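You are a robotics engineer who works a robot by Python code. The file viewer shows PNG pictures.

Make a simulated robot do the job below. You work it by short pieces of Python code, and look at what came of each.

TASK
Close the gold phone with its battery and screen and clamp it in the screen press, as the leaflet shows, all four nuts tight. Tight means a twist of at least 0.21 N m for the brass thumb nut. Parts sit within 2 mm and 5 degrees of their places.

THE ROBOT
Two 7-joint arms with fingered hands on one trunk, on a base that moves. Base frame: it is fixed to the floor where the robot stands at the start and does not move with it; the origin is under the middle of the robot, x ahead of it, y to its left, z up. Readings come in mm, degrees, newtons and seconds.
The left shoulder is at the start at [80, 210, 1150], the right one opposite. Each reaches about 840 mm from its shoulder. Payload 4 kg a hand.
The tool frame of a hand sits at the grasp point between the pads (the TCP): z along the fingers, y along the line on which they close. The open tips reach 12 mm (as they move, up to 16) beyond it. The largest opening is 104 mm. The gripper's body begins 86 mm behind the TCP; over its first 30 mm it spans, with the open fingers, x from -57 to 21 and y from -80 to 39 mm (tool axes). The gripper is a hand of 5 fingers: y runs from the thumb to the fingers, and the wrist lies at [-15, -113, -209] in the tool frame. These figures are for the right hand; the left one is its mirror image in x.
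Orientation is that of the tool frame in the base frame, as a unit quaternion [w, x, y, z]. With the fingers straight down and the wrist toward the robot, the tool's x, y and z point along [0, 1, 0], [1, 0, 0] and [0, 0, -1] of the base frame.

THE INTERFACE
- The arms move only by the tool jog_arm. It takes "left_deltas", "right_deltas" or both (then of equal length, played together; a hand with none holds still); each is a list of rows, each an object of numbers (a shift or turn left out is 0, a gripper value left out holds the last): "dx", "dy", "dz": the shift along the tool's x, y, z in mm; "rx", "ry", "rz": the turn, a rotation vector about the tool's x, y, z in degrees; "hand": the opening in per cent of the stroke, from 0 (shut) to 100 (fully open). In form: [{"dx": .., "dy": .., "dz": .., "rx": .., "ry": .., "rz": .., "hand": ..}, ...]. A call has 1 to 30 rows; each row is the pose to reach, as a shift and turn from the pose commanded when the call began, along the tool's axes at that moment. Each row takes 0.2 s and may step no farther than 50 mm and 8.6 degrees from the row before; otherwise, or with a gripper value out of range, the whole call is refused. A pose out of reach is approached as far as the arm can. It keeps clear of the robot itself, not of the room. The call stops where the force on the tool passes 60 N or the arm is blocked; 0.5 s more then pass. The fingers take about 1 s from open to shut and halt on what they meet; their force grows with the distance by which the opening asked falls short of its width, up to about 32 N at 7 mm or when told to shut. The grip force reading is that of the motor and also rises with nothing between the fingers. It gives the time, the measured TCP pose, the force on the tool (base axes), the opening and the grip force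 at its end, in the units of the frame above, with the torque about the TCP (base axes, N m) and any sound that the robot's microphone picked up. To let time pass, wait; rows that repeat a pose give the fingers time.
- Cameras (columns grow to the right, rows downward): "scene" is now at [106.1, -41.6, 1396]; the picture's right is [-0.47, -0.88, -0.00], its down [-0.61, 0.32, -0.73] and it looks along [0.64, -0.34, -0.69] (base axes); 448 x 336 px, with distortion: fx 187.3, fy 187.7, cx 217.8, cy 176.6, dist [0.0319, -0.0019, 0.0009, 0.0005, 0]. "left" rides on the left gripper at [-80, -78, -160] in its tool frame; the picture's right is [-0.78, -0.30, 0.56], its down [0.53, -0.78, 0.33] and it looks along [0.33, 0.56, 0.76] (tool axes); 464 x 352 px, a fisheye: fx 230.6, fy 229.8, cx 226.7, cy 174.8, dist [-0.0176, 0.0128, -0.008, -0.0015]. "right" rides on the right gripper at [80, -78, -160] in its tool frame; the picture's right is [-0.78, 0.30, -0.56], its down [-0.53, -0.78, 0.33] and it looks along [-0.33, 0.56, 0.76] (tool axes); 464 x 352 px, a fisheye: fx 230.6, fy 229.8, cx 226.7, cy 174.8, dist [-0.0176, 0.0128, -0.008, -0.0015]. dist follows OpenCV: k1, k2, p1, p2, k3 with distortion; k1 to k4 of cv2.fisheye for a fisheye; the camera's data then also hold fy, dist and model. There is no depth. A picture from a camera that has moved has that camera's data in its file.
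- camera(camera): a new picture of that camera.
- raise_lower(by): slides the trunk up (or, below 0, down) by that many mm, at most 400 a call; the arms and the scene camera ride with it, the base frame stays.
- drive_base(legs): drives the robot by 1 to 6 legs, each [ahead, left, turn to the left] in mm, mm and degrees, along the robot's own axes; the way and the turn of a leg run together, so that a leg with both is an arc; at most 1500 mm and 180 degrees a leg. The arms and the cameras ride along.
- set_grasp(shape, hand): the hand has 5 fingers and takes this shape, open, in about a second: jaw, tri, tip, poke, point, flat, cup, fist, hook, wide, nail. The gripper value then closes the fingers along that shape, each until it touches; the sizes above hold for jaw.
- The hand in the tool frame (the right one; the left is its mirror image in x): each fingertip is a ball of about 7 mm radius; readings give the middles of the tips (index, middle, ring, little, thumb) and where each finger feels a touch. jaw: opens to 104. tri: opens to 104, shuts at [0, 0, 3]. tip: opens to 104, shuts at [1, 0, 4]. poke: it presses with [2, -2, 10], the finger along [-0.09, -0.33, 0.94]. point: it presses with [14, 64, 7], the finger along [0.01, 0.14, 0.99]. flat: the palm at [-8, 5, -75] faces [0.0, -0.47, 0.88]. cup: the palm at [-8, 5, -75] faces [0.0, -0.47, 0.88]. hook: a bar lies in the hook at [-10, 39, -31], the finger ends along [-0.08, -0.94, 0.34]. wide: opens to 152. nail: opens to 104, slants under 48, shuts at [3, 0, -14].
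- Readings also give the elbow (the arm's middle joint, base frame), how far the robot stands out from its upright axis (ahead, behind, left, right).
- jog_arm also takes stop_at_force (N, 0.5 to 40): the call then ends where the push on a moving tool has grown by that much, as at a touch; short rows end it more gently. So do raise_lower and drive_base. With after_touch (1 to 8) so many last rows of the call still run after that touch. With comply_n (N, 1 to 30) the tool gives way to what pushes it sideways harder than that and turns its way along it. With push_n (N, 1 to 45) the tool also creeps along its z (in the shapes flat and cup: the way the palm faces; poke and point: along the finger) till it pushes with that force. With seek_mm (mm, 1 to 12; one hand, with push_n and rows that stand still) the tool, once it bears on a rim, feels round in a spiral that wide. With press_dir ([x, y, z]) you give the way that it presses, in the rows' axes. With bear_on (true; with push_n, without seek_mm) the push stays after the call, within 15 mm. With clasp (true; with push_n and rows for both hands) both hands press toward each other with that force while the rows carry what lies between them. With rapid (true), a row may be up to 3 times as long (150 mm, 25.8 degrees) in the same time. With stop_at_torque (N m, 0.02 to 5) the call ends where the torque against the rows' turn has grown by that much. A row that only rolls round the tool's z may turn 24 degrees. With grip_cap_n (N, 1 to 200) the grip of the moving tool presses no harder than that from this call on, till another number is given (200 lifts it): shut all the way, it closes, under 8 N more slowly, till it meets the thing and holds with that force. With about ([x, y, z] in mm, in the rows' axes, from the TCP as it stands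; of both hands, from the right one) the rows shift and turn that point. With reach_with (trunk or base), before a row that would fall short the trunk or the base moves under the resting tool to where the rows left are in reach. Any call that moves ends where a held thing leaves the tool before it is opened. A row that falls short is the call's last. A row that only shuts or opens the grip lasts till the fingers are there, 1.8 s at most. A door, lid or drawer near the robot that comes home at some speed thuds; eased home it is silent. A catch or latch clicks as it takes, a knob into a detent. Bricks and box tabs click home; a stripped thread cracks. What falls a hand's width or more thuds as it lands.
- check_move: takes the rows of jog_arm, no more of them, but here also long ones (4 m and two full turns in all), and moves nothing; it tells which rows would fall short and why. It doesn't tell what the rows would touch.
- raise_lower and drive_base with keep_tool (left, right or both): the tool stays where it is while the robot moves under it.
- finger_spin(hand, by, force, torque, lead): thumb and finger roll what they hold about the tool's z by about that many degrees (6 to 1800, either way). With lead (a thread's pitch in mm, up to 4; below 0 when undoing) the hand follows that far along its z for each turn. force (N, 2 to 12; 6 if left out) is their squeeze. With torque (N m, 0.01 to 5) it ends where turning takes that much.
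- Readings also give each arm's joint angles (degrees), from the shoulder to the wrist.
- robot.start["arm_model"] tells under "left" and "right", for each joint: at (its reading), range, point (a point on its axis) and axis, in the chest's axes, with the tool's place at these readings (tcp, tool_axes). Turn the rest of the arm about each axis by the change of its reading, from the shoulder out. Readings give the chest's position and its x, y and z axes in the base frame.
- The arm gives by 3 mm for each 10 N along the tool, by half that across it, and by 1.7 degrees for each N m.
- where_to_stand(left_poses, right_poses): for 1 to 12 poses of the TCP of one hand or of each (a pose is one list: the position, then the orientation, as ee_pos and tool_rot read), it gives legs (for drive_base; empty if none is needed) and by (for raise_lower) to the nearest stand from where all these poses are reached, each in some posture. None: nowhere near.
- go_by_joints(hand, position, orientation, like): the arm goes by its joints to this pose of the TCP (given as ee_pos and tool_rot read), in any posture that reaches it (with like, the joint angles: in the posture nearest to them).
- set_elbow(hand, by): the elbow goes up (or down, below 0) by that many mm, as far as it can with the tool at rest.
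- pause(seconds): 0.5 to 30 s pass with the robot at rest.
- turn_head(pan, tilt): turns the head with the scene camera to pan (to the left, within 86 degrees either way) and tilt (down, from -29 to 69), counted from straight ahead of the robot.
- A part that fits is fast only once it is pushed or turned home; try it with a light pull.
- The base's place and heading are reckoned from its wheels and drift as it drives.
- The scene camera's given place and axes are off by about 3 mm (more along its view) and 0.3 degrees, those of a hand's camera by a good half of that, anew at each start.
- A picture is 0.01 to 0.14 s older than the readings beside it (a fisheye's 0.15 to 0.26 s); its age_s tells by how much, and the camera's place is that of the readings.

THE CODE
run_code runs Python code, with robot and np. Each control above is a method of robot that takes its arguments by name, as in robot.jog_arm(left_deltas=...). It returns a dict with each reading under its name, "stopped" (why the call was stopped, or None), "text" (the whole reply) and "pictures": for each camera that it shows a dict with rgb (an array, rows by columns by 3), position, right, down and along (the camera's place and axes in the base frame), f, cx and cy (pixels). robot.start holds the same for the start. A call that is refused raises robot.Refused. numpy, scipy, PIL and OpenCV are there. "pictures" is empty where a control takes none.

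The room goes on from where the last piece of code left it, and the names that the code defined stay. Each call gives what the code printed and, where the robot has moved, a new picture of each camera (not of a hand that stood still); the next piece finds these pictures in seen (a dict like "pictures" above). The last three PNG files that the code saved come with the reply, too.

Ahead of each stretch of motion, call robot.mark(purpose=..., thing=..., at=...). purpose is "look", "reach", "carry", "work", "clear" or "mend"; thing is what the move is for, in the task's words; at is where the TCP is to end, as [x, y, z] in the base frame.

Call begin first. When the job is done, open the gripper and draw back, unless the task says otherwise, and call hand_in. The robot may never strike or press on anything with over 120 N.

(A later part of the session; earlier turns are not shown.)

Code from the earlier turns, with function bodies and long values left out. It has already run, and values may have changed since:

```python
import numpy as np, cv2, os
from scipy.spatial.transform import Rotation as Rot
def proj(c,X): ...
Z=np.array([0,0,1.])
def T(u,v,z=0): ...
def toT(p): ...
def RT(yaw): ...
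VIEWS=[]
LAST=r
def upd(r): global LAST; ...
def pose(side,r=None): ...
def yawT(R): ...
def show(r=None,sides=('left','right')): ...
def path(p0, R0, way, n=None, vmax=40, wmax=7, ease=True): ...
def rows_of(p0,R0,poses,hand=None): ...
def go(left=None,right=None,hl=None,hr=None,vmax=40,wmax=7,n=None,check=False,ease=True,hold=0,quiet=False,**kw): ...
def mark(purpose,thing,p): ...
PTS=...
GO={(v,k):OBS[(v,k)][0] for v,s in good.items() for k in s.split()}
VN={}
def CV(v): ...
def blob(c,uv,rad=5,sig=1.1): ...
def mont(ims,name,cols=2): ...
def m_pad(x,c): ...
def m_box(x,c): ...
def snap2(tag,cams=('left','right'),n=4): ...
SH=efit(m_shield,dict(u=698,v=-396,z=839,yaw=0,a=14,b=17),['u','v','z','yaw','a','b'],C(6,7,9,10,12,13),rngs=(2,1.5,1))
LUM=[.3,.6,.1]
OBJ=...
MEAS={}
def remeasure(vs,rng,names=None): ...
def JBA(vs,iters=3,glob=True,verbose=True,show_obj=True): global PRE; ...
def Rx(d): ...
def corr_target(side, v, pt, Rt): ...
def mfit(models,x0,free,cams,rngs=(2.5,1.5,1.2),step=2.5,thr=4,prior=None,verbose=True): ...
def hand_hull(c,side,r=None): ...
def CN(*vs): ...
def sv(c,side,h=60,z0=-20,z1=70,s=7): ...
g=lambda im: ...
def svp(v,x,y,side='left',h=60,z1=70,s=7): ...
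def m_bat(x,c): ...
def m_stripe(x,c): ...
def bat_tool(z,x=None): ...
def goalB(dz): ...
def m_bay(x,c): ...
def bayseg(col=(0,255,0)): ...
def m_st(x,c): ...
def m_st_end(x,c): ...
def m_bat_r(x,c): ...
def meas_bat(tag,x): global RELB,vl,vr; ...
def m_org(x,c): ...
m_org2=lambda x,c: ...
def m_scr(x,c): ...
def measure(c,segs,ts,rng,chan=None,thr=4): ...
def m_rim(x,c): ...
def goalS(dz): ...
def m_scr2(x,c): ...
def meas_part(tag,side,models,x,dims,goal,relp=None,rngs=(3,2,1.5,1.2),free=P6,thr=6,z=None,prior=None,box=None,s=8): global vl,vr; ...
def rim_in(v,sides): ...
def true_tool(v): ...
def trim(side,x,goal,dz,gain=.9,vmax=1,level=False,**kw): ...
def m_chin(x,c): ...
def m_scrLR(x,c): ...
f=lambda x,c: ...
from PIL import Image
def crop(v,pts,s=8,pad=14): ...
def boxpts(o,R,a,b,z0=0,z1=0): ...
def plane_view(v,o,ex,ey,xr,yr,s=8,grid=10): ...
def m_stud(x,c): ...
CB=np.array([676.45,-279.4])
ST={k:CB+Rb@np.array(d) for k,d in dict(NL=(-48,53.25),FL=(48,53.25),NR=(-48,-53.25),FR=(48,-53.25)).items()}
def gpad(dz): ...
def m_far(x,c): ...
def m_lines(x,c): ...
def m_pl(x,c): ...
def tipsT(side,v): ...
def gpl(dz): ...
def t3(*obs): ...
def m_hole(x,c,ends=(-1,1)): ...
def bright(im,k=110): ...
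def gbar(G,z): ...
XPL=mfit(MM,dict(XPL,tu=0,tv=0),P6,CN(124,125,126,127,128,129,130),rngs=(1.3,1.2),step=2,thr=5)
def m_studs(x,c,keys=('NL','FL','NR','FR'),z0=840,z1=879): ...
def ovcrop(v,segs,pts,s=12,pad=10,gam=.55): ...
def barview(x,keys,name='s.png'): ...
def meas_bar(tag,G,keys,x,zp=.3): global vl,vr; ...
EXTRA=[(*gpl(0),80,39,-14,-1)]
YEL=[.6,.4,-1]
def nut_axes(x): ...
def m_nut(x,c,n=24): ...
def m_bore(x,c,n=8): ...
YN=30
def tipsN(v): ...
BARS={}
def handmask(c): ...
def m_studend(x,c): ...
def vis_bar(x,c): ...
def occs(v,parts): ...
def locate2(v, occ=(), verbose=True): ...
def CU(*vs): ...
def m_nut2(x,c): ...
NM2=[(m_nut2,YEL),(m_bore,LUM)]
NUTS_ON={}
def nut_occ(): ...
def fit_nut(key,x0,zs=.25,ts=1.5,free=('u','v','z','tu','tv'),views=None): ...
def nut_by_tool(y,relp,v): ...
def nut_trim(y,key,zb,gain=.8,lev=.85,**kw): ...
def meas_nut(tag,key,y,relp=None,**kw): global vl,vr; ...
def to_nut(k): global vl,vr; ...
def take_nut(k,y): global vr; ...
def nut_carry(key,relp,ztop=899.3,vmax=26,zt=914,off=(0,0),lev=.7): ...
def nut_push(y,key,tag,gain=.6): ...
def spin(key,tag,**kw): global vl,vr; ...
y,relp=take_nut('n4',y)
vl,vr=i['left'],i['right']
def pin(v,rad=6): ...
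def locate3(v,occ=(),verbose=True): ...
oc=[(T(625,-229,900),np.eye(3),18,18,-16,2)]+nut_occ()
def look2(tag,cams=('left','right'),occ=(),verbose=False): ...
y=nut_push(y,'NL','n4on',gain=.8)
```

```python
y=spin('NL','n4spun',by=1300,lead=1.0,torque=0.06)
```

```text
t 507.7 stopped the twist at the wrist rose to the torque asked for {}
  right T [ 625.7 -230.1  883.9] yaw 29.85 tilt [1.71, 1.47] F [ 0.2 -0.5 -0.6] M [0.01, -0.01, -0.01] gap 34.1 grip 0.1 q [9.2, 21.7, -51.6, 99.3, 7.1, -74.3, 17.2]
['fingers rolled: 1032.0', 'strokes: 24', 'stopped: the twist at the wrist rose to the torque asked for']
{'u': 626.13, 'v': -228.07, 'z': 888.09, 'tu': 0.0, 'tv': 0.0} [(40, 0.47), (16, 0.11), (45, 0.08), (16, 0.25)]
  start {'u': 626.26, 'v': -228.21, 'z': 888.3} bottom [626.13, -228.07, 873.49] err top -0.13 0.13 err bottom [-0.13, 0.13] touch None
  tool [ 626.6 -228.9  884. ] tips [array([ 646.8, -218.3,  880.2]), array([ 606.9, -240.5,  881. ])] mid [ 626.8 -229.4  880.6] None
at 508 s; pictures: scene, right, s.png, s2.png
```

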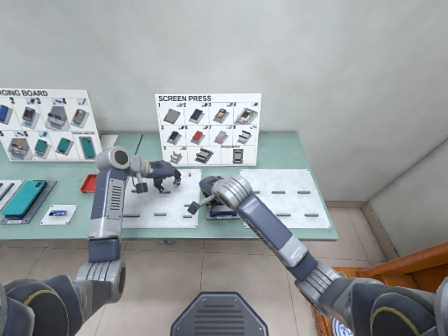

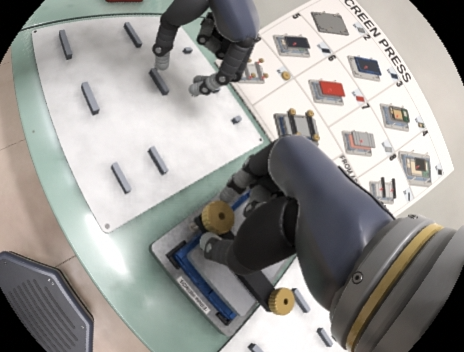

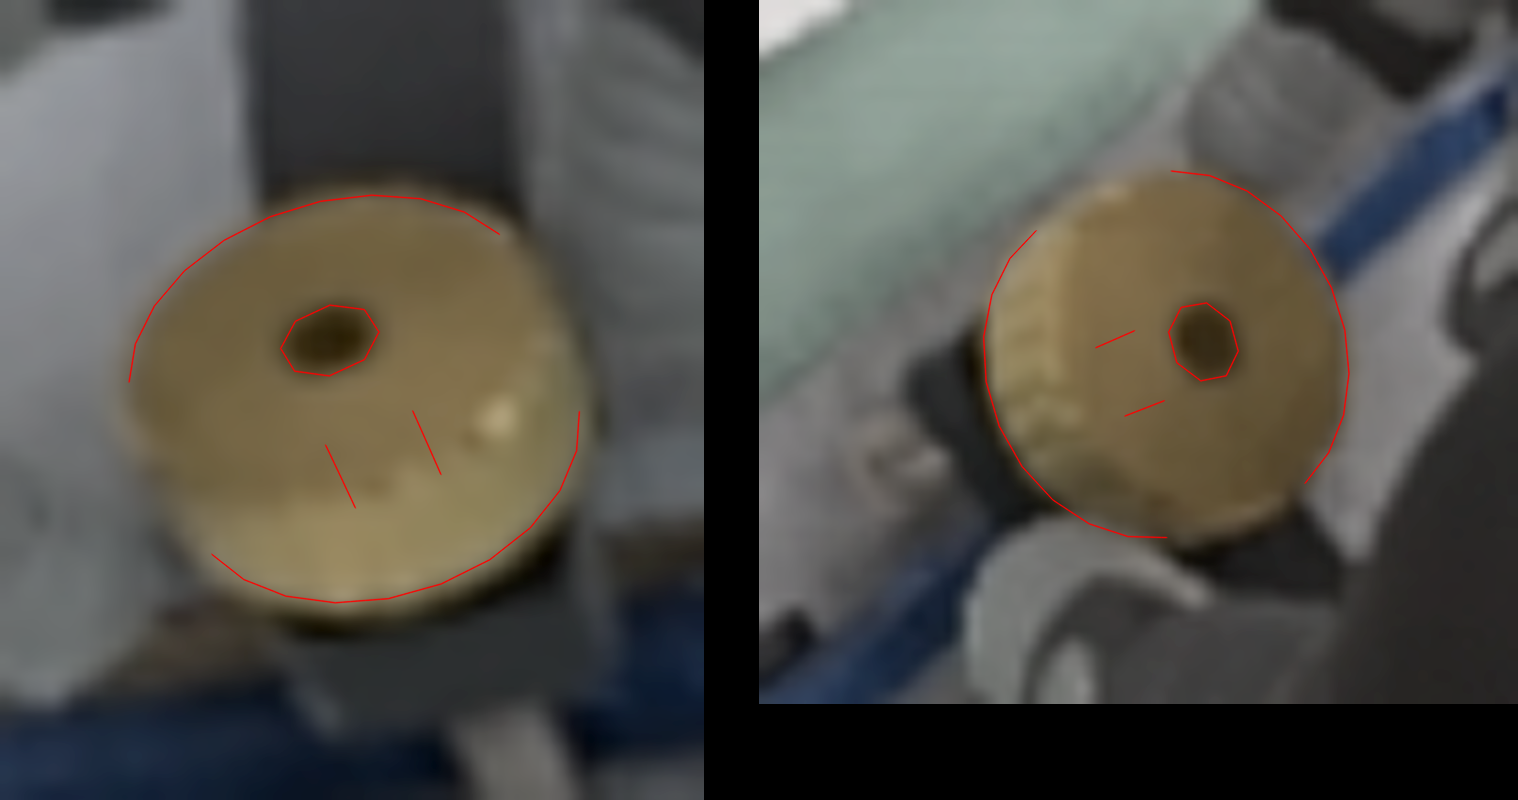

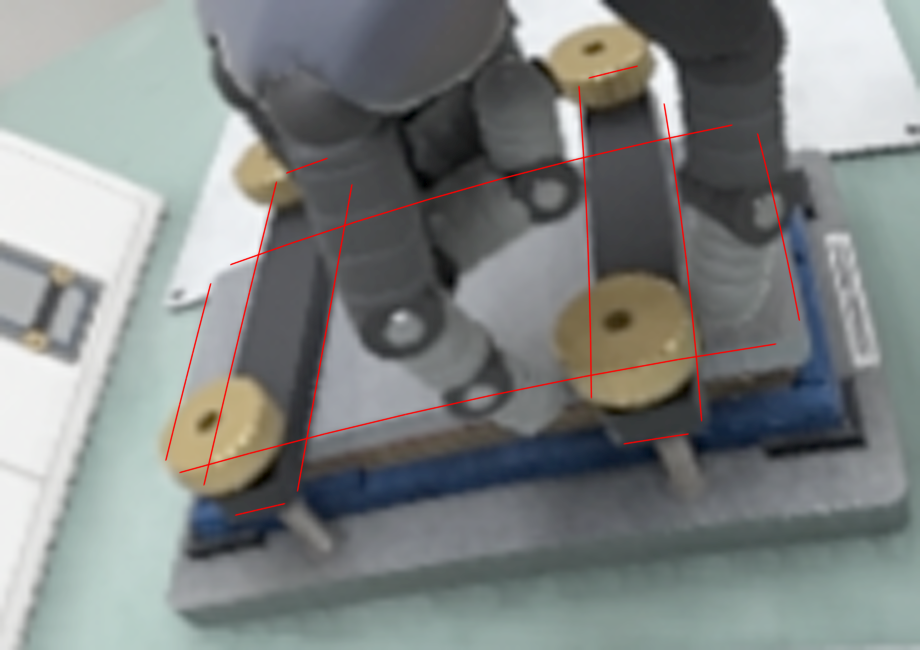

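```python
pL,RL=pose('left')
wl=[(T(662,-20,912),RT(-60)),(T(640,40,925),RT(-64))]
p,R=true_tool(vr)
pt,Rt=corr_target('right',vr,T(ST['NL'][0]+.3,ST['NL'][1]+.2,886.8),RT(YN))
print(go(left=wl,right=[(pt,Rt)],check=True,vmax=28)[:100])
mark('clear','screen press',wl[-1][0])
r=go(left=wl,right=[(pt,Rt)],vmax=28,hold=2)
i=look2('pre_tight'); vl,vr=i['left'],i['right']; tipsN(vr)
```

```text
every row is in reach
left fingertips at the last pose, as now bent (base frame): [[635.0, -94.0, 92
t 510.4 stopped None {}
  left T [639.7  38.7 925.8] yaw -63.91 tilt [0.04, -0.11] F [ 0.4 -0.3 -0.3] M [-0.01, -0.03, 0.01] gap 32.2 grip 0.2 q [42.9, 34.3, -18.6, 84.4, 51.1, -108.7, -70.4]
  right T [ 627.4 -227.9  887. ] yaw 30.27 tilt [0.56, 0.12] F [-0.3  0.   0.1] M [0.03, 0.0, 0.0] gap 31.2 grip 0.0 q [7.7, 24.2, -51.3, 98.2, 8.4, -76.9, 17.7]
  tool [ 627.2 -227.4  886.7] tips [array([ 647.2, -216.7,  882.3]), array([ 606.3, -239.7,  883.7])] mid [ 626.8 -228.2  883. ] None
at 510 s; pictures: scene, left
```

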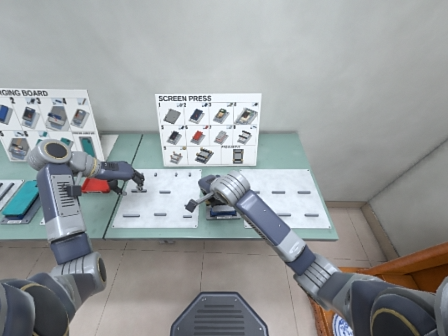

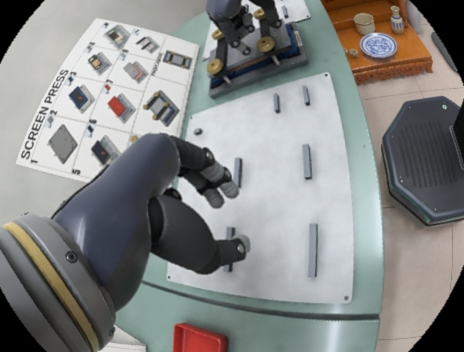

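```python
mark('work','brass thumb nut',T(*ST['NL'],886))
r=upd(robot.jog_arm(right_deltas=[{}],grip_cap_n=200))
def tighten(key,tag,torque=.28,by=360):
    global vl,vr
    mark('work','brass thumb nut',T(*ST[key],886))
    r=upd(robot.finger_spin(hand='right',by=by,lead=1.0,torque=torque,force=12)); show(r,('right',))
    print([l for l in r['text'].split('\n') if not l.startswith(('left_','right_','chest','trunk','robot','stands','head','time'))])
    i=look2(tag); vl,vr=i['left'],i['right']
    yy=fit_nut(key,dict(y,u=ST[key][0],v=ST[key][1],z=888.1,tu=0,tv=0),zs=2,free=('u','v','z')); tipsN(vr)
    return yy
y=tighten('NL','NLtight')
```

```text
t 537.3 stopped None {}
  right T [ 627.1 -229.2  886.2] yaw 30.11 tilt [0.21, -0.1] F [-1.1  0.9 -0.4] M [-0.03, -0.01, -0.04] gap 31.3 grip 0.1 q [7.5, 24.4, -51.1, 97.9, 8.4, -77.3, 18.1]
['fingers rolled: 358.0', 'strokes: 12']
{'u': 626.11, 'v': -228.23, 'z': 887.91, 'tu': 0.0, 'tv': 0.0} [(40, 0.17), (16, 0.15), (44, 0.08), (16, 0.24)]
  start {'u': 626.26, 'v': -228.21, 'z': 888.1} bottom [626.11, -228.23, 873.31] err top -0.16 -0.03 err bottom [-0.16, -0.03] touch None
  tool [ 627.4 -228.1  885.7] tips [array([ 644.3, -213. ,  881.7]), array([ 610.8, -242.7,  882.3])] mid [ 627.5 -227.9  882. ] None
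at 537 s; pictures: scene, s.png
```

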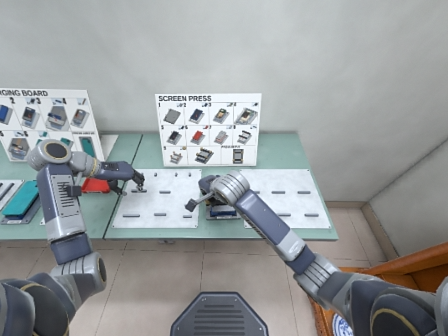

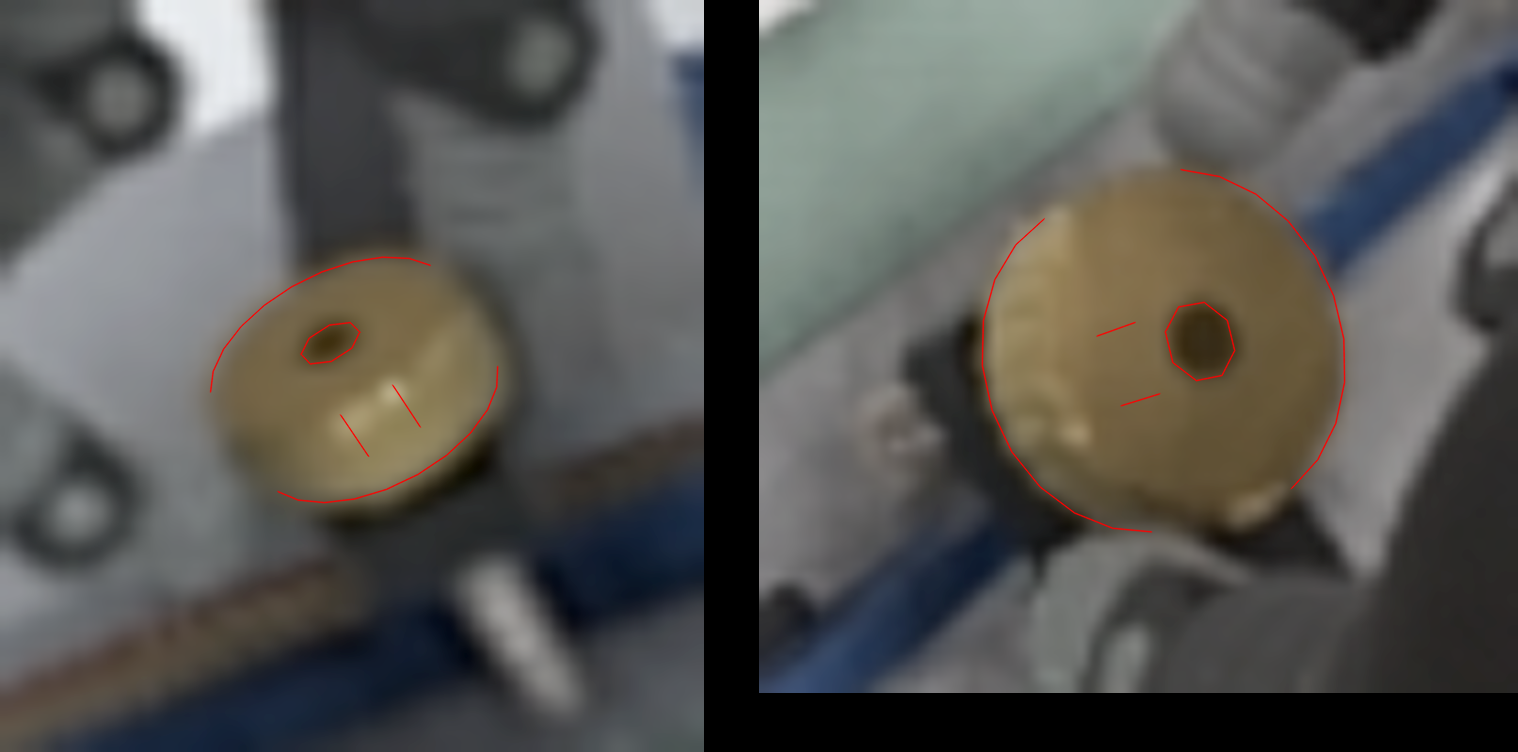

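```python
def Mz(r): return r['right_wrist_torque'][2]
p,R=true_tool(vr); d=R.T@(T(*ST['NL'],886.6)-p)+[0,.7,0]; print(np.round(d,2))
dd=dict(dx=float(d[0]),dy=float(d[1]),dz=float(d[2]))
r=upd(robot.jog_arm(right_deltas=[{'hand':28,**dd},{'hand':0,**dd}],grip_cap_n=30)); show(r,('right',)); print(r['right_fingertips'],r.get('right_touch'))
```

```text
[ 0.5 -0.3 -0.9]
t 538.6 stopped None {}
  right T [ 625.7 -228.   887.7] yaw 30.11 tilt [0.06, -0.15] F [-1.1 -0.4  0.1] M [0.0, 0.03, 0.01] gap 23.1 grip 29.6 q [7.4, 24.3, -51.2, 98.2, 8.3, -77.5, 18.2]
[[-0.3, 17.9, 3.4], [-8.6, -4.0, -52.0], [-24.7, -7.8, -60.4], [-36.5, -7.7, -65.9], [-1.0, -16.5, 2.2]] [[-0.4, 13.9, 2.4], None, None, None, [0.0, -13.0, 2.8]]
at 539 s; pictures: scene, right
```

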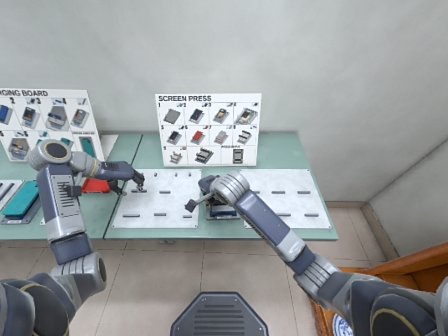

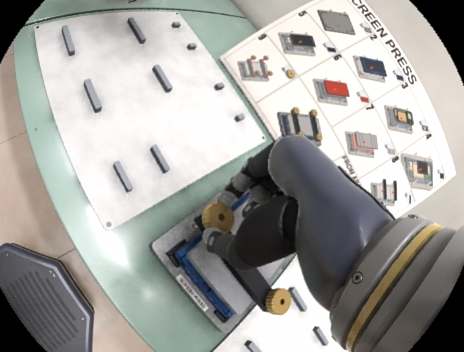

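```python
def twist(stop=.27,step=1.5,n=30):
    t=LAST['right_touch']; ab=((np.array(t[0])+np.array(t[4]))/2).tolist()
    y0=yawT(pose('right')[1])
    r=upd(robot.jog_arm(right_deltas=[{'rz':step*(k+1)} for k in range(n)],stop_at_torque=stop,about=ab)); show(r,('right',))
    print('  turned %.1f'%(y0-yawT(pose('right')[1])),r['right_fingertips'][0],r['right_fingertips'][4],r.get('right_touch'))
    print([l for l in r['text'].split('\n') if not l.startswith(('left_','right_','chest','trunk','robot','stands','head','time'))])
    return r
r=twist()
```

```text
t 545.7 stopped stopped in row 21 (right hand): the torque grew by the amount asked; the commanded pose is now the measured one {}
  right T [ 625.8 -228.3  887.9] yaw 1.30 tilt [0.1, -0.23] F [-1.6 -2.7  1.3] M [0.01, -0.02, 0.22] gap 20.9 grip 30.0 q [-5.2, 26.3, -48.3, 95.1, -9.8, -89.8, 51.3]
  turned 28.8 [2.1, 18.8, 2.8] [0.8, -17.5, 1.8] [[1.1, 15.3, 2.7], None, None, None, [2.5, -12.9, 1.8]]
["right joints allow a turn about the tool's z of: [50.0, -220.0]", 'stopped in row 21 (right hand): the torque grew by the amount asked; the commanded pose is now the measured one']
at 546 s; pictures: scene, right
```

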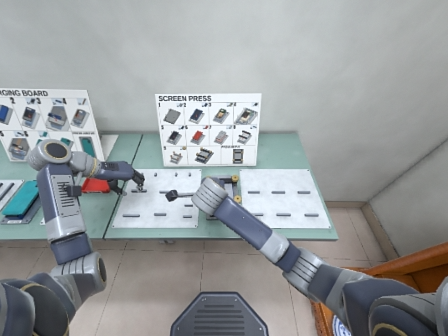

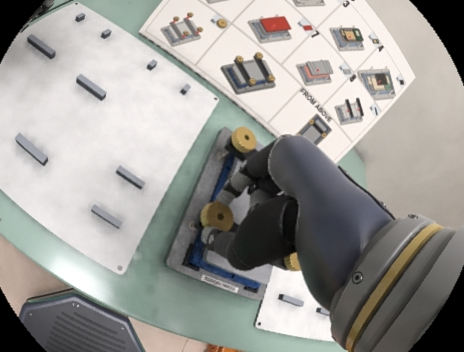

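```python
print([Mz(robot.camera(camera='right')) if 'right_wrist_torque' in robot.camera(camera='right') else None for _ in range(2)])
r=twist(stop=.11,step=1.2,n=22)
```

```text
[None, None]
t 550.1 stopped stopped in row 21 (right hand): the held thing left the tool; the commanded pose is now the measured one {}
  right T [ 635.1 -229.8  886.8] yaw -22.46 tilt [1.06, -0.04] F [ 9.9 -1.2 -2.6] M [0.01, 0.02, 0.0] gap 15.8 grip 29.9 q [-15.8, 31.9, -43.5, 86.4, -16.2, -101.7, 74.4]
  turned 23.8 [2.2, 6.2, 1.5] [11.6, 16.7, -10.7] [[2.4, 4.7, -0.9], None, None, None, None]
["right joints allow a turn about the tool's z of: [30.0, -240.0]", 'stopped in row 21 (right hand): the held thing left the tool; the commanded pose is now the measured one']
at 550 s; pictures: scene, right
```

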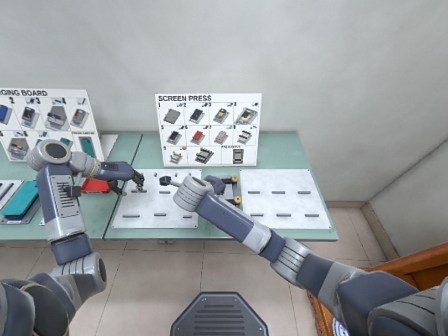

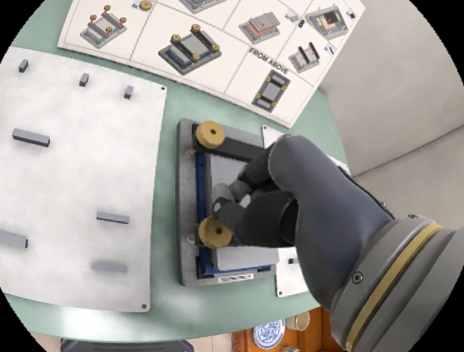

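```python
p,R=pose('right')
mark('mend','brass thumb nut',T(*ST['NL'],903))
tg=(T(*ST['NL'],903),RT(30))
ps=[(p+Z*6,R),(p+Z*13,R)]+path(p+Z*13,R,[tg],None,20,7.5,True)
rows=rows_of(p,R,ps+[ps[-1]]*2,None)
for k,row in enumerate(rows): row['hand']=[12,22,32][k] if k<3 else 37
r=upd(robot.jog_arm(right_deltas=rows)); show(r,('right',)); print(r['right_fingertips'],r.get('right_touch'))
i=look2('slip'); vl,vr=i['left'],i['right']
yy=fit_nut('NL',dict(y,u=ST['NL'][0],v=ST['NL'][1],z=888.0,tu=0,tv=0),zs=2,free=('u','v','z')); tipsN(vr)
Image.fromarray(ovcrop(vl,m_box(BARS['barF'],CV(vl))+m_box(BARS['barN'],CV(vl))+m_pad(XPL,0)+m_pad(OBJ['base']['x'],0),boxpts(*gpl(0),100,70,-30,25),9,gam=.7)).save('s2.png')
```

```text
t 553.3 stopped None {}
  right T [ 623.1 -228.3  904.1] yaw 30.59 tilt [-0.35, -0.22] F [ 0.6 -0.5  0.6] M [-0.04, -0.01, -0.01] gap 38.1 grip 0.2 q [5.2, 25.4, -48.3, 100.1, 9.3, -81.0, 17.5]
[[0.0, 25.5, 4.4], [-8.6, -4.4, -47.7], [-24.8, -7.1, -56.2], [-35.6, -7.0, -61.9], [-0.1, -28.4, 2.8]] None
{'u': 624.66, 'v': -228.22, 'z': 888.19, 'tu': 0.0, 'tv': 0.0} [(40, 0.23), (16, 0.13), (50, 0.12), (16, 0.17)]
  start {'u': 626.26, 'v': -228.21, 'z': 888.0} bottom [624.66, -228.22, 873.59] err top -1.6 -0.01 err bottom [-1.6, -0.01] touch None
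  tool [ 623.8 -227.2  903.6] tips [array([ 645.8, -214.2,  899.1]), array([ 599.4, -241.8,  900.9])] mid [ 622.6 -228.   900. ] None
at 553 s; pictures: scene, right, s.png, s2.png
```

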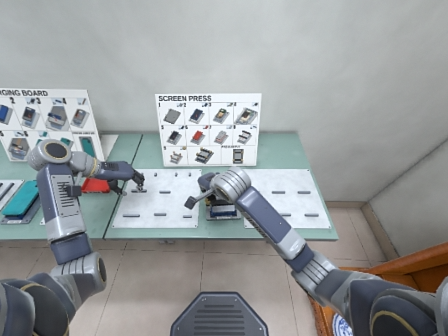

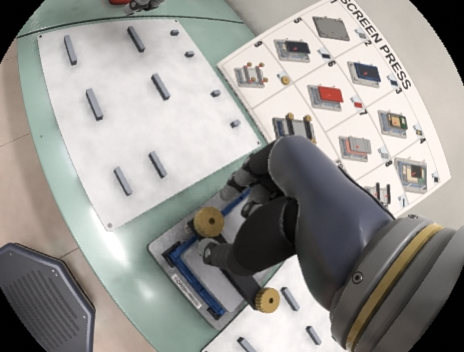

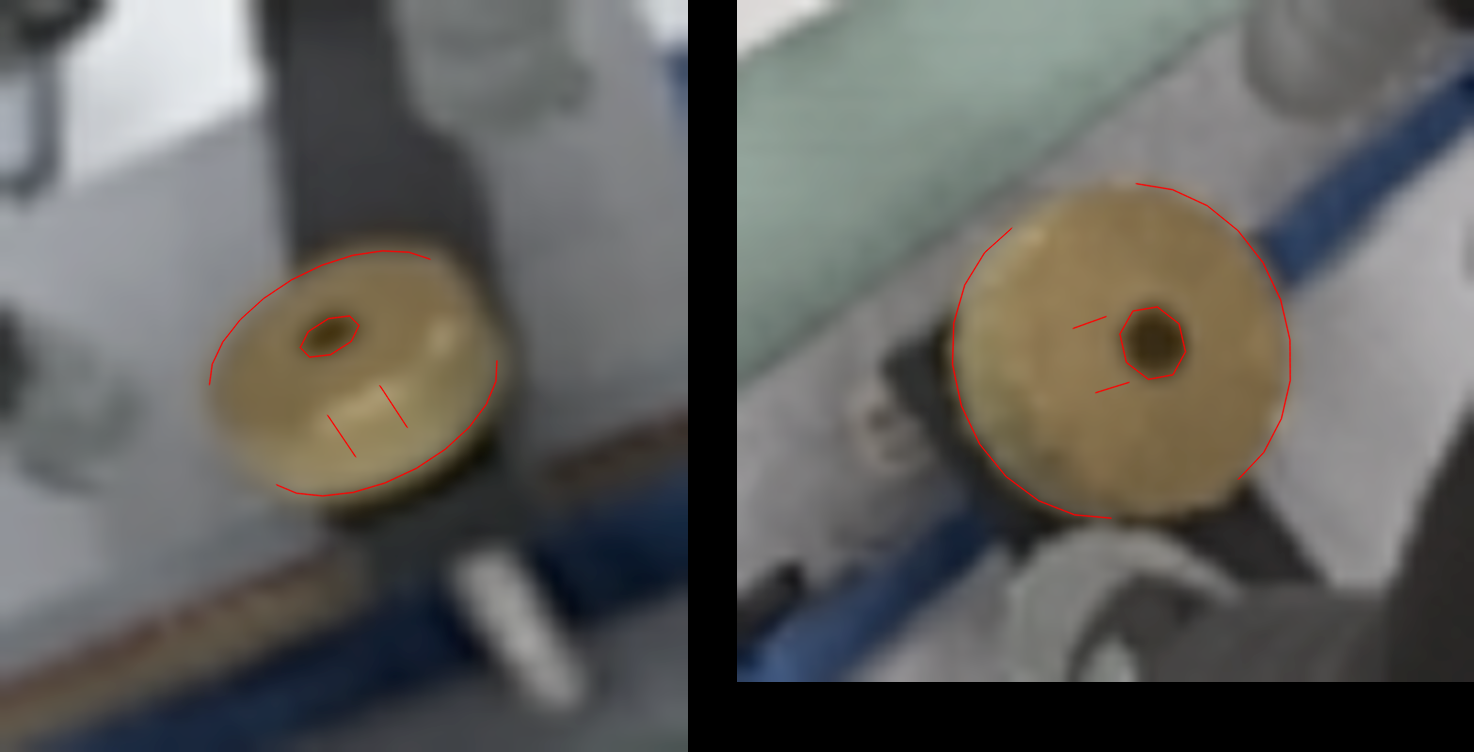

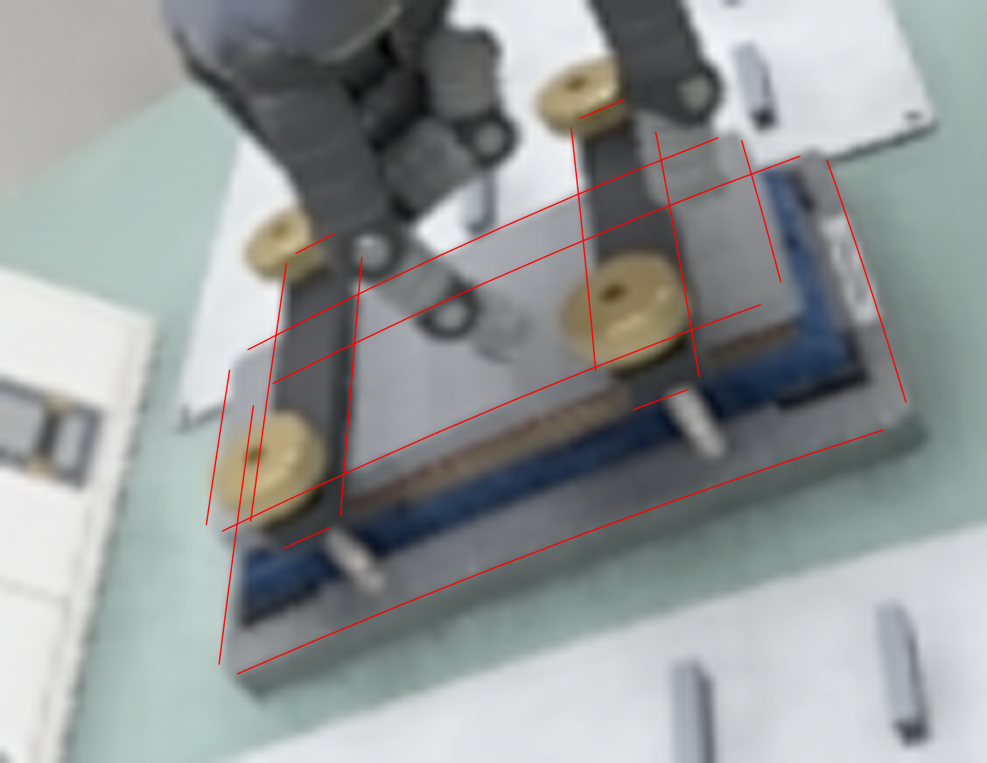

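```python
PRESS=['Lout','base','plate','barF','barN']
P0={k:dict(OBJ[k]['x']) for k in PRESS}; ST0_={k:ST[k].copy() for k in ST}; EXTRA0=list(EXTRA)
def shifted(x,s):
    Rz=Rot.from_euler('z',s['dyaw'],degrees=True).as_matrix()[:2,:2]; c=CB+np.array([s['du'],s['dv']])+Rz@(np.array([x['u'],x['v']])-CB)
    return dict(x,u=c[0],v=c[1],yaw=x.get('yaw',0)+s['dyaw'])
def set_press(s):
    global SH; SH=dict(s)
    for k in PRESS: OBJ[k]['x'].update(shifted(P0[k],s))
    for k in ST: q=shifted(dict(u=ST0_[k][0],v=ST0_[k][1]),s); ST[k]=np.array([q['u'],q['v']])
def locate_mats(v,verbose=True):
    for k in list(GO):
        if k[0]==v and k[1].startswith('nut'): GO.pop(k)
    for k in list(MEAS):
        if k[0]==v and k[1] not in('matA','matB'): MEAS.pop(k)
    for rng in (1.5,1.2):
        occs(v,list(EXTRA)+nut_occ()+[(T(*CB,835),RT(0)@np.diag([1,1,1]),1,1,0,1)]); remeasure([v],rng,['matA','matB']); JBA([v],glob=False,verbose=verbose and rng==1.2)
def press_models(nuts=('NL','FL','NR','FR')):
    ms=[(lambda s,c,k=k:OBJ[k]['m'](shifted(P0[k],s),c),OBJ[k]['ch']) for k in PRESS]
    for k in nuts:
        nx=lambda s,k=k:shifted(dict(y,u=ST0_[k][0],v=ST0_[k][1],z=NUTS_ON[k],tu=0,tv=0),s)
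        ms+=[(lambda s,c,nx=nx:m_nut2(nx(s),c),YEL),(lambda s,c,nx=nx:m_bore(nx(s),c),LUM)]
    return ms
def fit_press(vs,s0=None):
    cams=[]
    for v in vs:
        locate_mats(v); c=dict(CV(v)); c['extra']=VIEWS[v]['xh']; cams.append(c)
    s=mfit(press_models(),s0 or SH,['du','dv','dyaw'],cams,rngs=(2.5,1.5,1.2),step=2,thr=6,verbose=False); print({k:round(v,2) for k,v in s.items()}); return s
SH=dict(du=0,dv=0,dyaw=0); NUTS_ON.update(NL=888.0)
print([(v,VIEWS[v]['tag']) for v in range(len(VIEWS)-8,len(VIEWS))])
s_before=fit_press([vl-2,vr-2])
s=fit_press([vl,vr],dict(du=-1.5,dv=0,dyaw=0))
ms=press_models()
mont([ovcrop(v,sum([m(s,CV(v)) for m,ch in ms],[]),boxpts(*gpl(0),100,70,-30,25) if v==vl else boxpts(T(620,-279,860),np.eye(3),50,70,-25,25),9,gam=.7) for v in (vl,vr)],'s.png')
```

```text
[(197, 'n4spun'), (198, 'n4spun'), (199, 'pre_tight'), (200, 'pre_tight'), (201, 'NLtight'), (202, 'NLtight'), (203, 'slip'), (204, 'slip')]
201 left NLtight dT [-1.0, -1.66, 0.06] [-0.06, 0.08, 0.05] sd [0.32, 0.4, 0.35] 142 0.1
202 right NLtight dT [1.49, 0.54, -0.41] [-0.04, 0.0, 0.02] sd [0.34, 0.29, 0.5] 88 0.08
{'du': 0.02, 'dv': 0.03, 'dyaw': 0.2}
203 left slip dT [0.1, -1.43, -0.54] [-0.02, 0.09, 0.11] sd [0.33, 0.41, 0.36] 142 0.09
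204 right slip dT [0.88, 1.2, 0.2] [0.12, 0.03, 0.05] sd [0.34, 0.33, 0.49] 93 0.1
{'du': -1.14, 'dv': 0.23, 'dyaw': 0.83}
at 553 s; pictures: s.png
```

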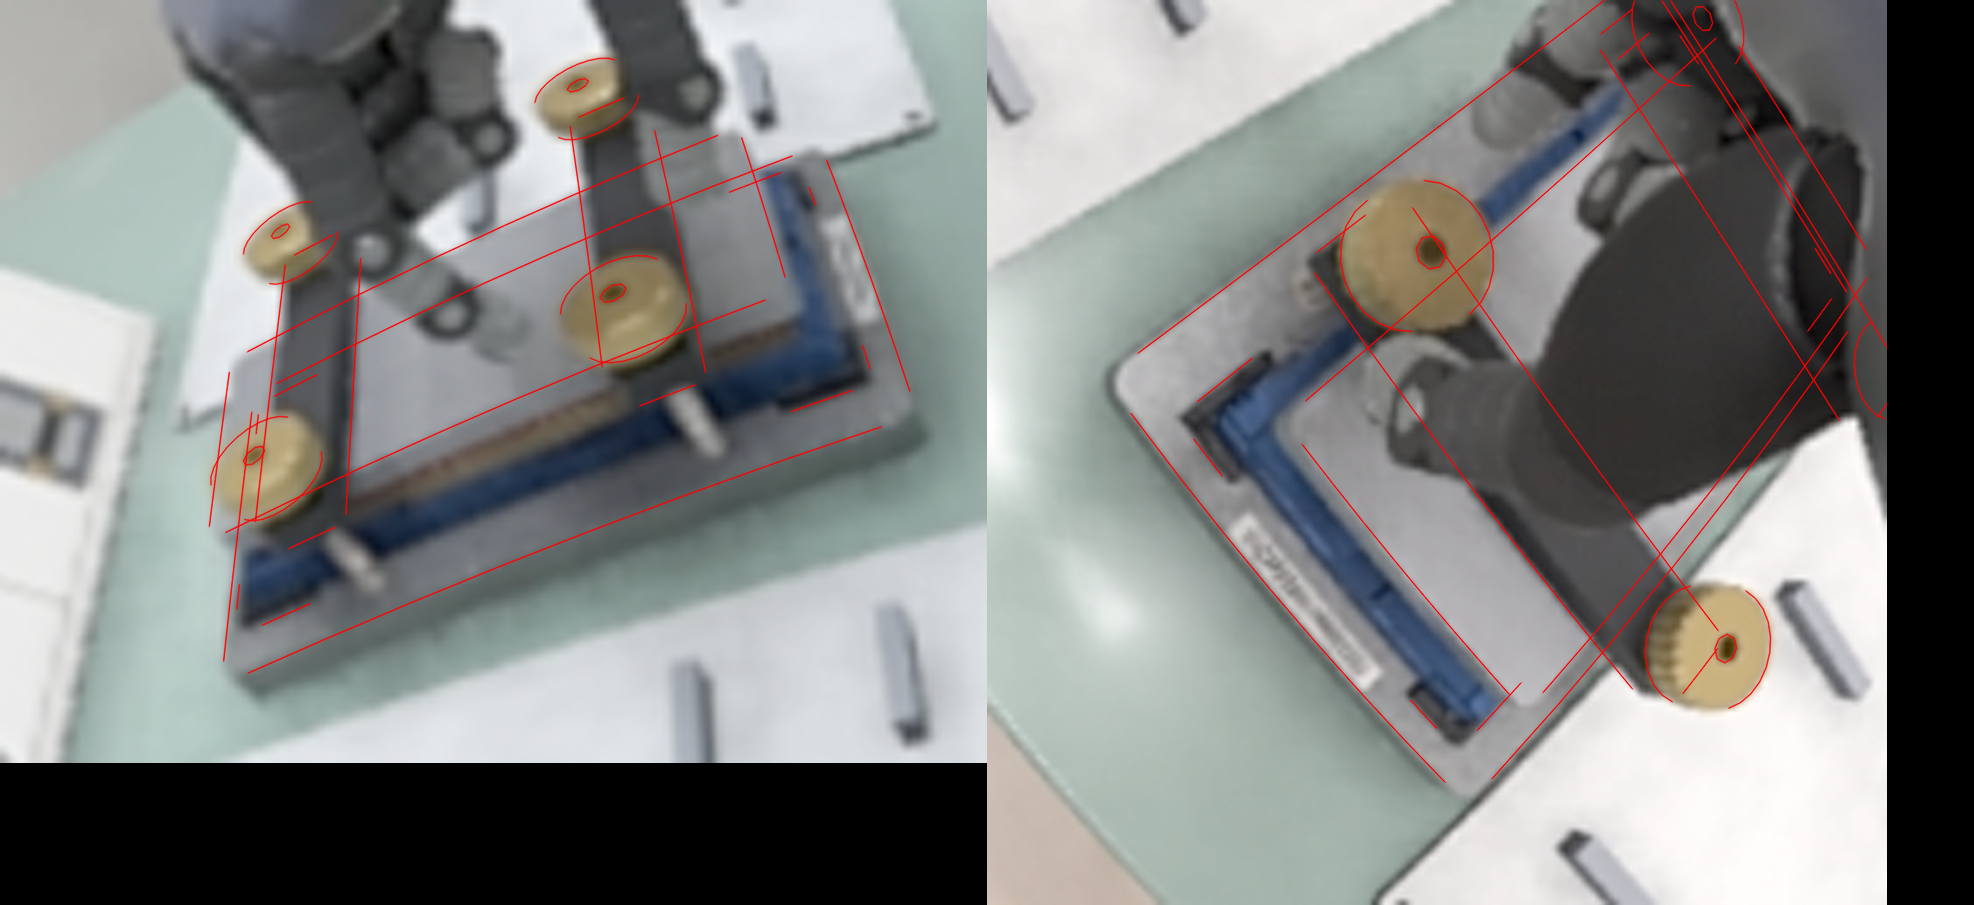

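```python
set_press(s)
r=upd(robot.set_grasp(shape='tri',hand='right'))
def to_tight(key,yaw,zt=904,first_hand=None):
    global vl,vr
    p,R=pose('right'); Rg=RT(yaw)@Rx(-.9); g=T(*ST[key],0)+Rg[:,1]*1.0; g[2]=0
    a=g-p; a[2]=0; L=np.linalg.norm(a); a/=L
    mid=Rot.from_matrix(R.T@Rg).as_rotvec(); Ri=lambda f:R@Rot.from_rotvec(mid*f).as_matrix()
    w=([(p*[1,1,0]+Z*(zt-3),R)] if p[2]<zt-5 else [])+[(p*[1,1,0]+a*18+Z*(zt+2),Ri(.12)),(g-a*10+Z*(zt+2),Ri(.95)),(g+Z*(zt-1),Rg)]
    ps=path(p,R,w,None,20,7.5,True)+[(g+Z*z,Rg) for z in (898,893,889,886.5,885.8,885.8,885.8)]
    rows=rows_of(p,R,ps,None)
    for k,row in enumerate(rows): row['hand']=38 if first_hand is None else float(np.interp(k,[-1,5],[first_hand,38]))
    mark('reach','brass thumb nut',g+Z*885.8)
    r=upd(robot.jog_arm(right_deltas=rows)); show(r,('right',))
    return centre(key)
def centre(key,tag='c'):
    global vl,vr
    i=look2(key+tag); vl,vr=i['left'],i['right']
    yy=fit_nut(key,dict(y,u=ST[key][0],v=ST[key][1],z=NUTS_ON[key],tu=0,tv=0),zs=.3,free=('u','v','z'))
    p,R=true_tool(vr); d=R.T@(T(yy['u'],yy['v'],yy['z'])-p); print('  nut top in tool',np.round(d,2),'tips',[LAST['right_fingertips'][k] for k in (0,1,4)])
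    return d
d=to_tight('FR',25,first_hand=100)
```

```text
t 557.9 stopped None {}
  right T [ 726.8 -328.9  886.5] yaw 24.76 tilt [0.63, 0.7] F [ 0.9 -0.5  0.3] M [-0.01, 0.01, 0.0] gap 38.2 grip 0.1 q [15.5, 30.4, -40.0, 86.5, 18.6, -71.5, 2.9]
{'u': 726.77, 'v': -330.41, 'z': 887.48, 'tu': 0.0, 'tv': 0.0} [(40, 0.21), (10, 0.55), (44, 0.13), (16, 0.32)]
  start {'u': 726.24, 'v': -329.62, 'z': 888.5} bottom [726.77, -330.41, 872.88] err top 0.53 -0.79 err bottom [0.53, -0.79] touch None
  nut top in tool [-1.1 -1.  -1.5] tips [[9.7, 27.4, 3.6], [-9.0, 28.2, 3.9], [-0.2, -27.0, 3.2]]
at 558 s; pictures: scene, right, s.png
```

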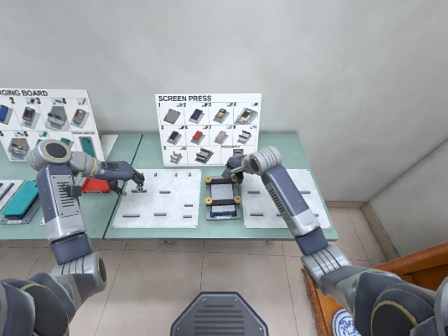

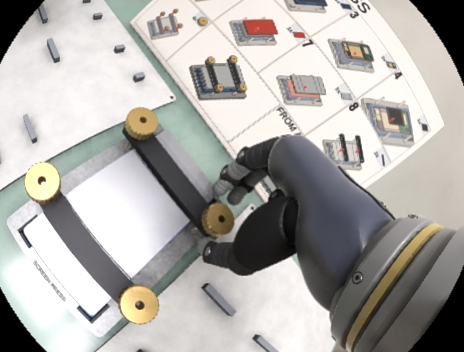

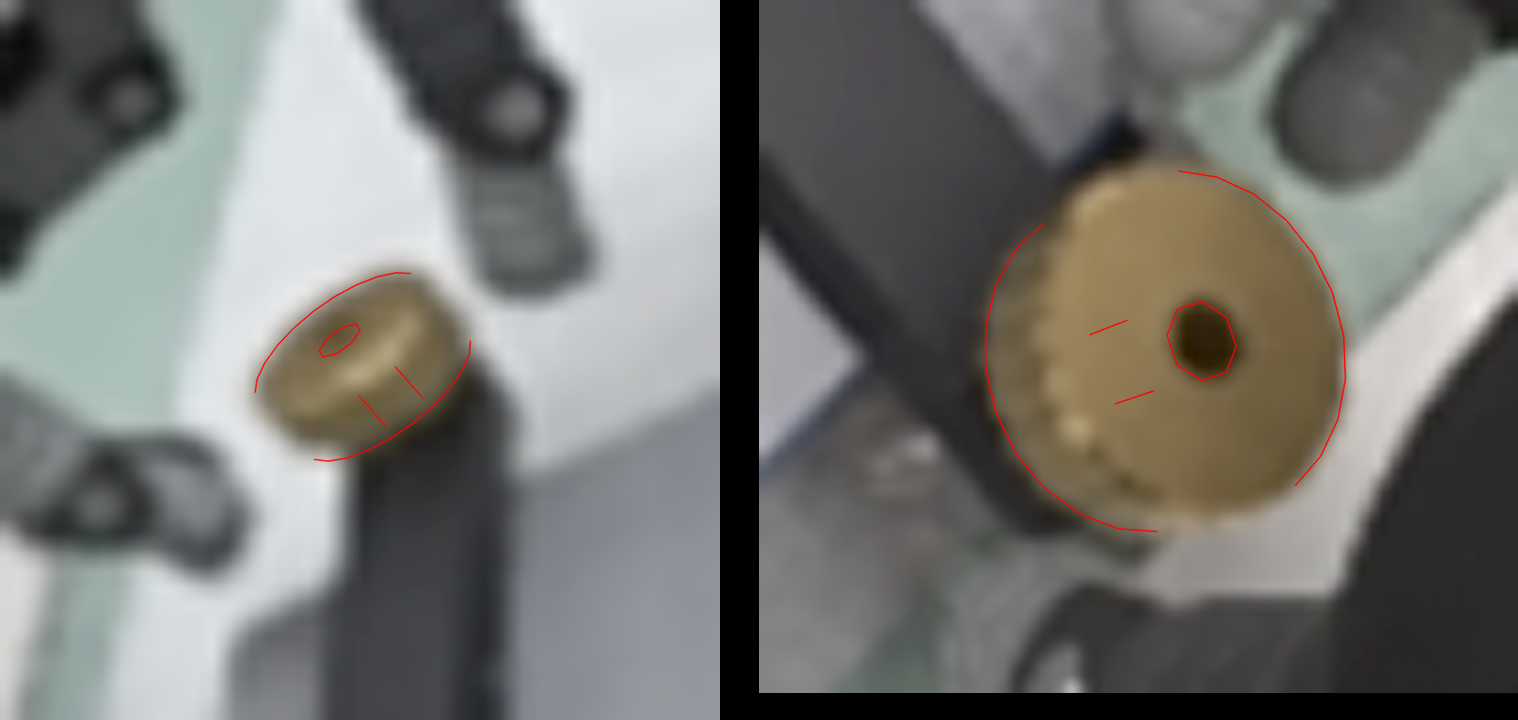

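```python
def clamp(d,cy=1.4):
    dd=dict(dx=float(d[0]),dy=float(d[1]-cy),dz=float(d[2]+2.5))
    r=upd(robot.jog_arm(right_deltas=[{'hand':30,**dd},{'hand':0,**dd}],grip_cap_n=30)); show(r,('right',)); print('  ',[r['right_fingertips'][k] for k in (0,1,4)],r.get('right_touch'))
    return r
mark('work','brass thumb nut',T(*ST['FR'],886))
r=clamp([-.7,-1.3,-2.3])
```

```text
t 559.7 stopped None {}
  right T [ 724.9 -331.5  884.4] yaw 24.92 tilt [0.63, 0.7] F [-1.3  0.5 -0.6] M [0.0, 0.01, 0.06] gap 19.5 grip 29.9 q [15.9, 29.9, -40.0, 87.1, 18.6, -71.7, 2.5]
   [[8.3, 18.0, 4.4], [-9.2, 16.9, 3.1], [-0.3, -16.5, 1.3]] [[6.0, 13.8, 3.7], [-7.6, 13.7, 2.7], None, None, [-0.2, -11.5, 2.3]]
at 560 s; pictures: scene, right
```

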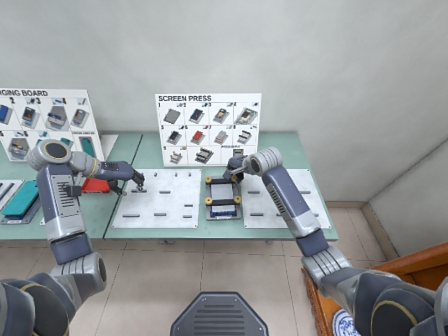

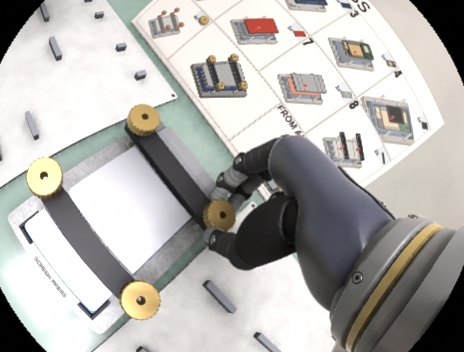

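```python
def nut_axis():
    t=np.array([LAST['right_touch'][k] for k in (0,1,4)],float); A=2*(t[1:,:2]-t[0,:2]); b=(t[1:,:2]**2).sum(1)-(t[0,:2]**2).sum()
    c=np.linalg.solve(A,b); return [float(np.clip(c[0],-1,1))*.6,float(c[1]),3.]
def twist(stop=.29,step=3,n=19):
    ab=nut_axis(); p,R=pose('right'); y0=yawT(R); ax=R.T@(-Z)
    r=upd(robot.jog_arm(right_deltas=[dict(zip(('rx','ry','rz'),map(float,ax*step*(k+1)))) for k in range(n)],stop_at_torque=stop,about=ab)); show(r,('right',))
    print('  about',np.round(ab,1),'turned %.1f'%(y0-yawT(pose('right')[1])),[r['right_fingertips'][k] for k in (0,1,4)],r.get('right_touch'))
    print([l for l in r['text'].split('\n') if not l.startswith(('left_','right_','chest','trunk','robot','stands','head','time'))])
    return r
r=twist()
```

```text
t 563.9 stopped None {}
  right T [ 723.8 -329.5  884.3] yaw -31.94 tilt [1.08, -0.38] F [-3.  -1.9  0.2] M [0.01, 0.06, 0.08] gap 18.7 grip 30.2 q [-4.8, 34.7, -36.4, 79.0, -15.9, -93.7, 67.7]
  about [-0.4  2.   3. ] turned 56.9 [[9.1, 16.5, 4.3], [-9.2, 16.9, 3.1], [0.1, -16.6, 1.7]] [[5.6, 13.7, 3.8], [-7.5, 13.0, 4.0], None, None, [0.8, -11.9, 3.2]]
["right joints allow a turn about the tool's z of: [90.0, -180.0]"]
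at 564 s; pictures: scene, right
```

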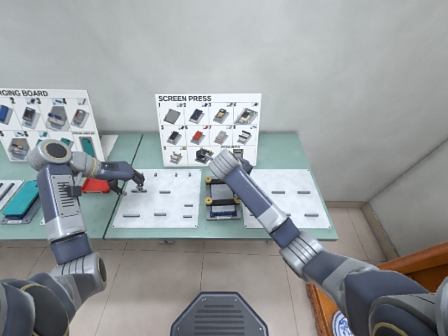

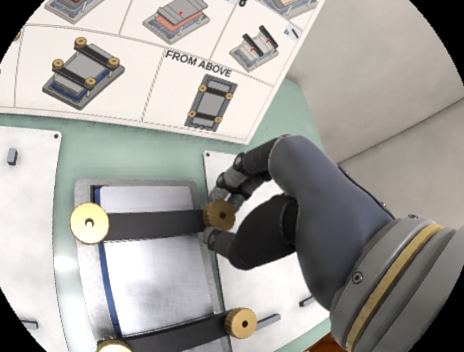

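```python
def regrip(yaw=25,ab=None,dz=0):
    ab=ab or nut_axis(); p,R=pose('right'); ang=yaw-yawT(R); ax=R.T@Z; n=int(np.ceil(abs(ang)/8))
    rows=[{'hand':33}]+[dict(zip(('rx','ry','rz'),map(float,ax*ang*(k+1)/n)),dz=dz*(k+1)/n) for k in range(n)]
    rows+=[dict(rows[-1])]
    r=upd(robot.jog_arm(right_deltas=rows,about=ab))
    i=look2('regrip',cams=('right',)); v=i['right']
    c=CU(v); p,R=true_tool(v)
    k=min(ST,key=lambda k:np.linalg.norm(toT(p)[:2]-ST[k]))
    yy=mfit(NM2,dict(y,u=ST[k][0],v=ST[k][1],z=NUTS_ON[k],tu=0,tv=0),['u','v'],c,rngs=(3,2,1.2),step=1.2,thr=5,verbose=False)
    d=R.T@(T(yy['u'],yy['v'],yy['z'])-p); print('  ',k,'nut top in tool',np.round(d,2),'nut vs stud',round(yy['u']-ST[k][0],2),round(yy['v']-ST[k][1],2),'F',toT(np.array(r['right_force'])))
    assert np.linalg.norm(d-[0,1.8,-2.8])<4
    e=d-[0,1.8,-2.8]
    if np.linalg.norm(e)<.8: d=np.array([0,1.8,-2.8])
    return clamp(d+[0,0,.3],cy=1.8)
NUTS_ON['FR']=888.3
r=regrip(25)
r=twist(stop=.29-max(0,Mz(r)-.02))
```

```text
FR nut top in tool [-0.7  2.3 -0.8] nut vs stud 1.14 -0.87 F [ 0.2  0.  -0.4]
t 568.0 stopped None {}
  right T [ 725.8 -331.   883. ] yaw 24.76 tilt [1.09, 0.85] F [2.1 0.7 0.6] M [-0.03, 0.04, 0.03] gap 22.9 grip 26.5 q [16.6, 29.9, -40.9, 86.9, 18.7, -70.7, 2.7]
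   [[9.5, 18.5, 4.9], [-9.1, 16.9, 3.5], [-0.3, -22.9, 3.2]] [[6.8, 11.8, 4.1], [-7.4, 11.5, 4.2], None, None, None]
Traceback (most recent call last):
  File "code186", line 17, in <module>
    r=twist(stop=.29-max(0,Mz(r)-.02))
  File "code185", line 5, in twist
    ab=nut_axis(); p,R=pose('right'); y0=yawT(R); ax=R.T@(-Z)
  File "code185", line 2, in nut_axis
    t=np.array([LAST['right_touch'][k] for k in (0,1,4)],float); A=2*(t[1:,:2]-t[0,:2]); b=(t[1:,:2]**2).sum(1)-(t[0,:2]**2).sum()
ValueError: setting an array element with a sequence. The requested array has an inhomogeneous shape after 1 dimensions. The detected shape was (3,) + inhomogeneous part.
at 568 s; pictures: scene, right
```

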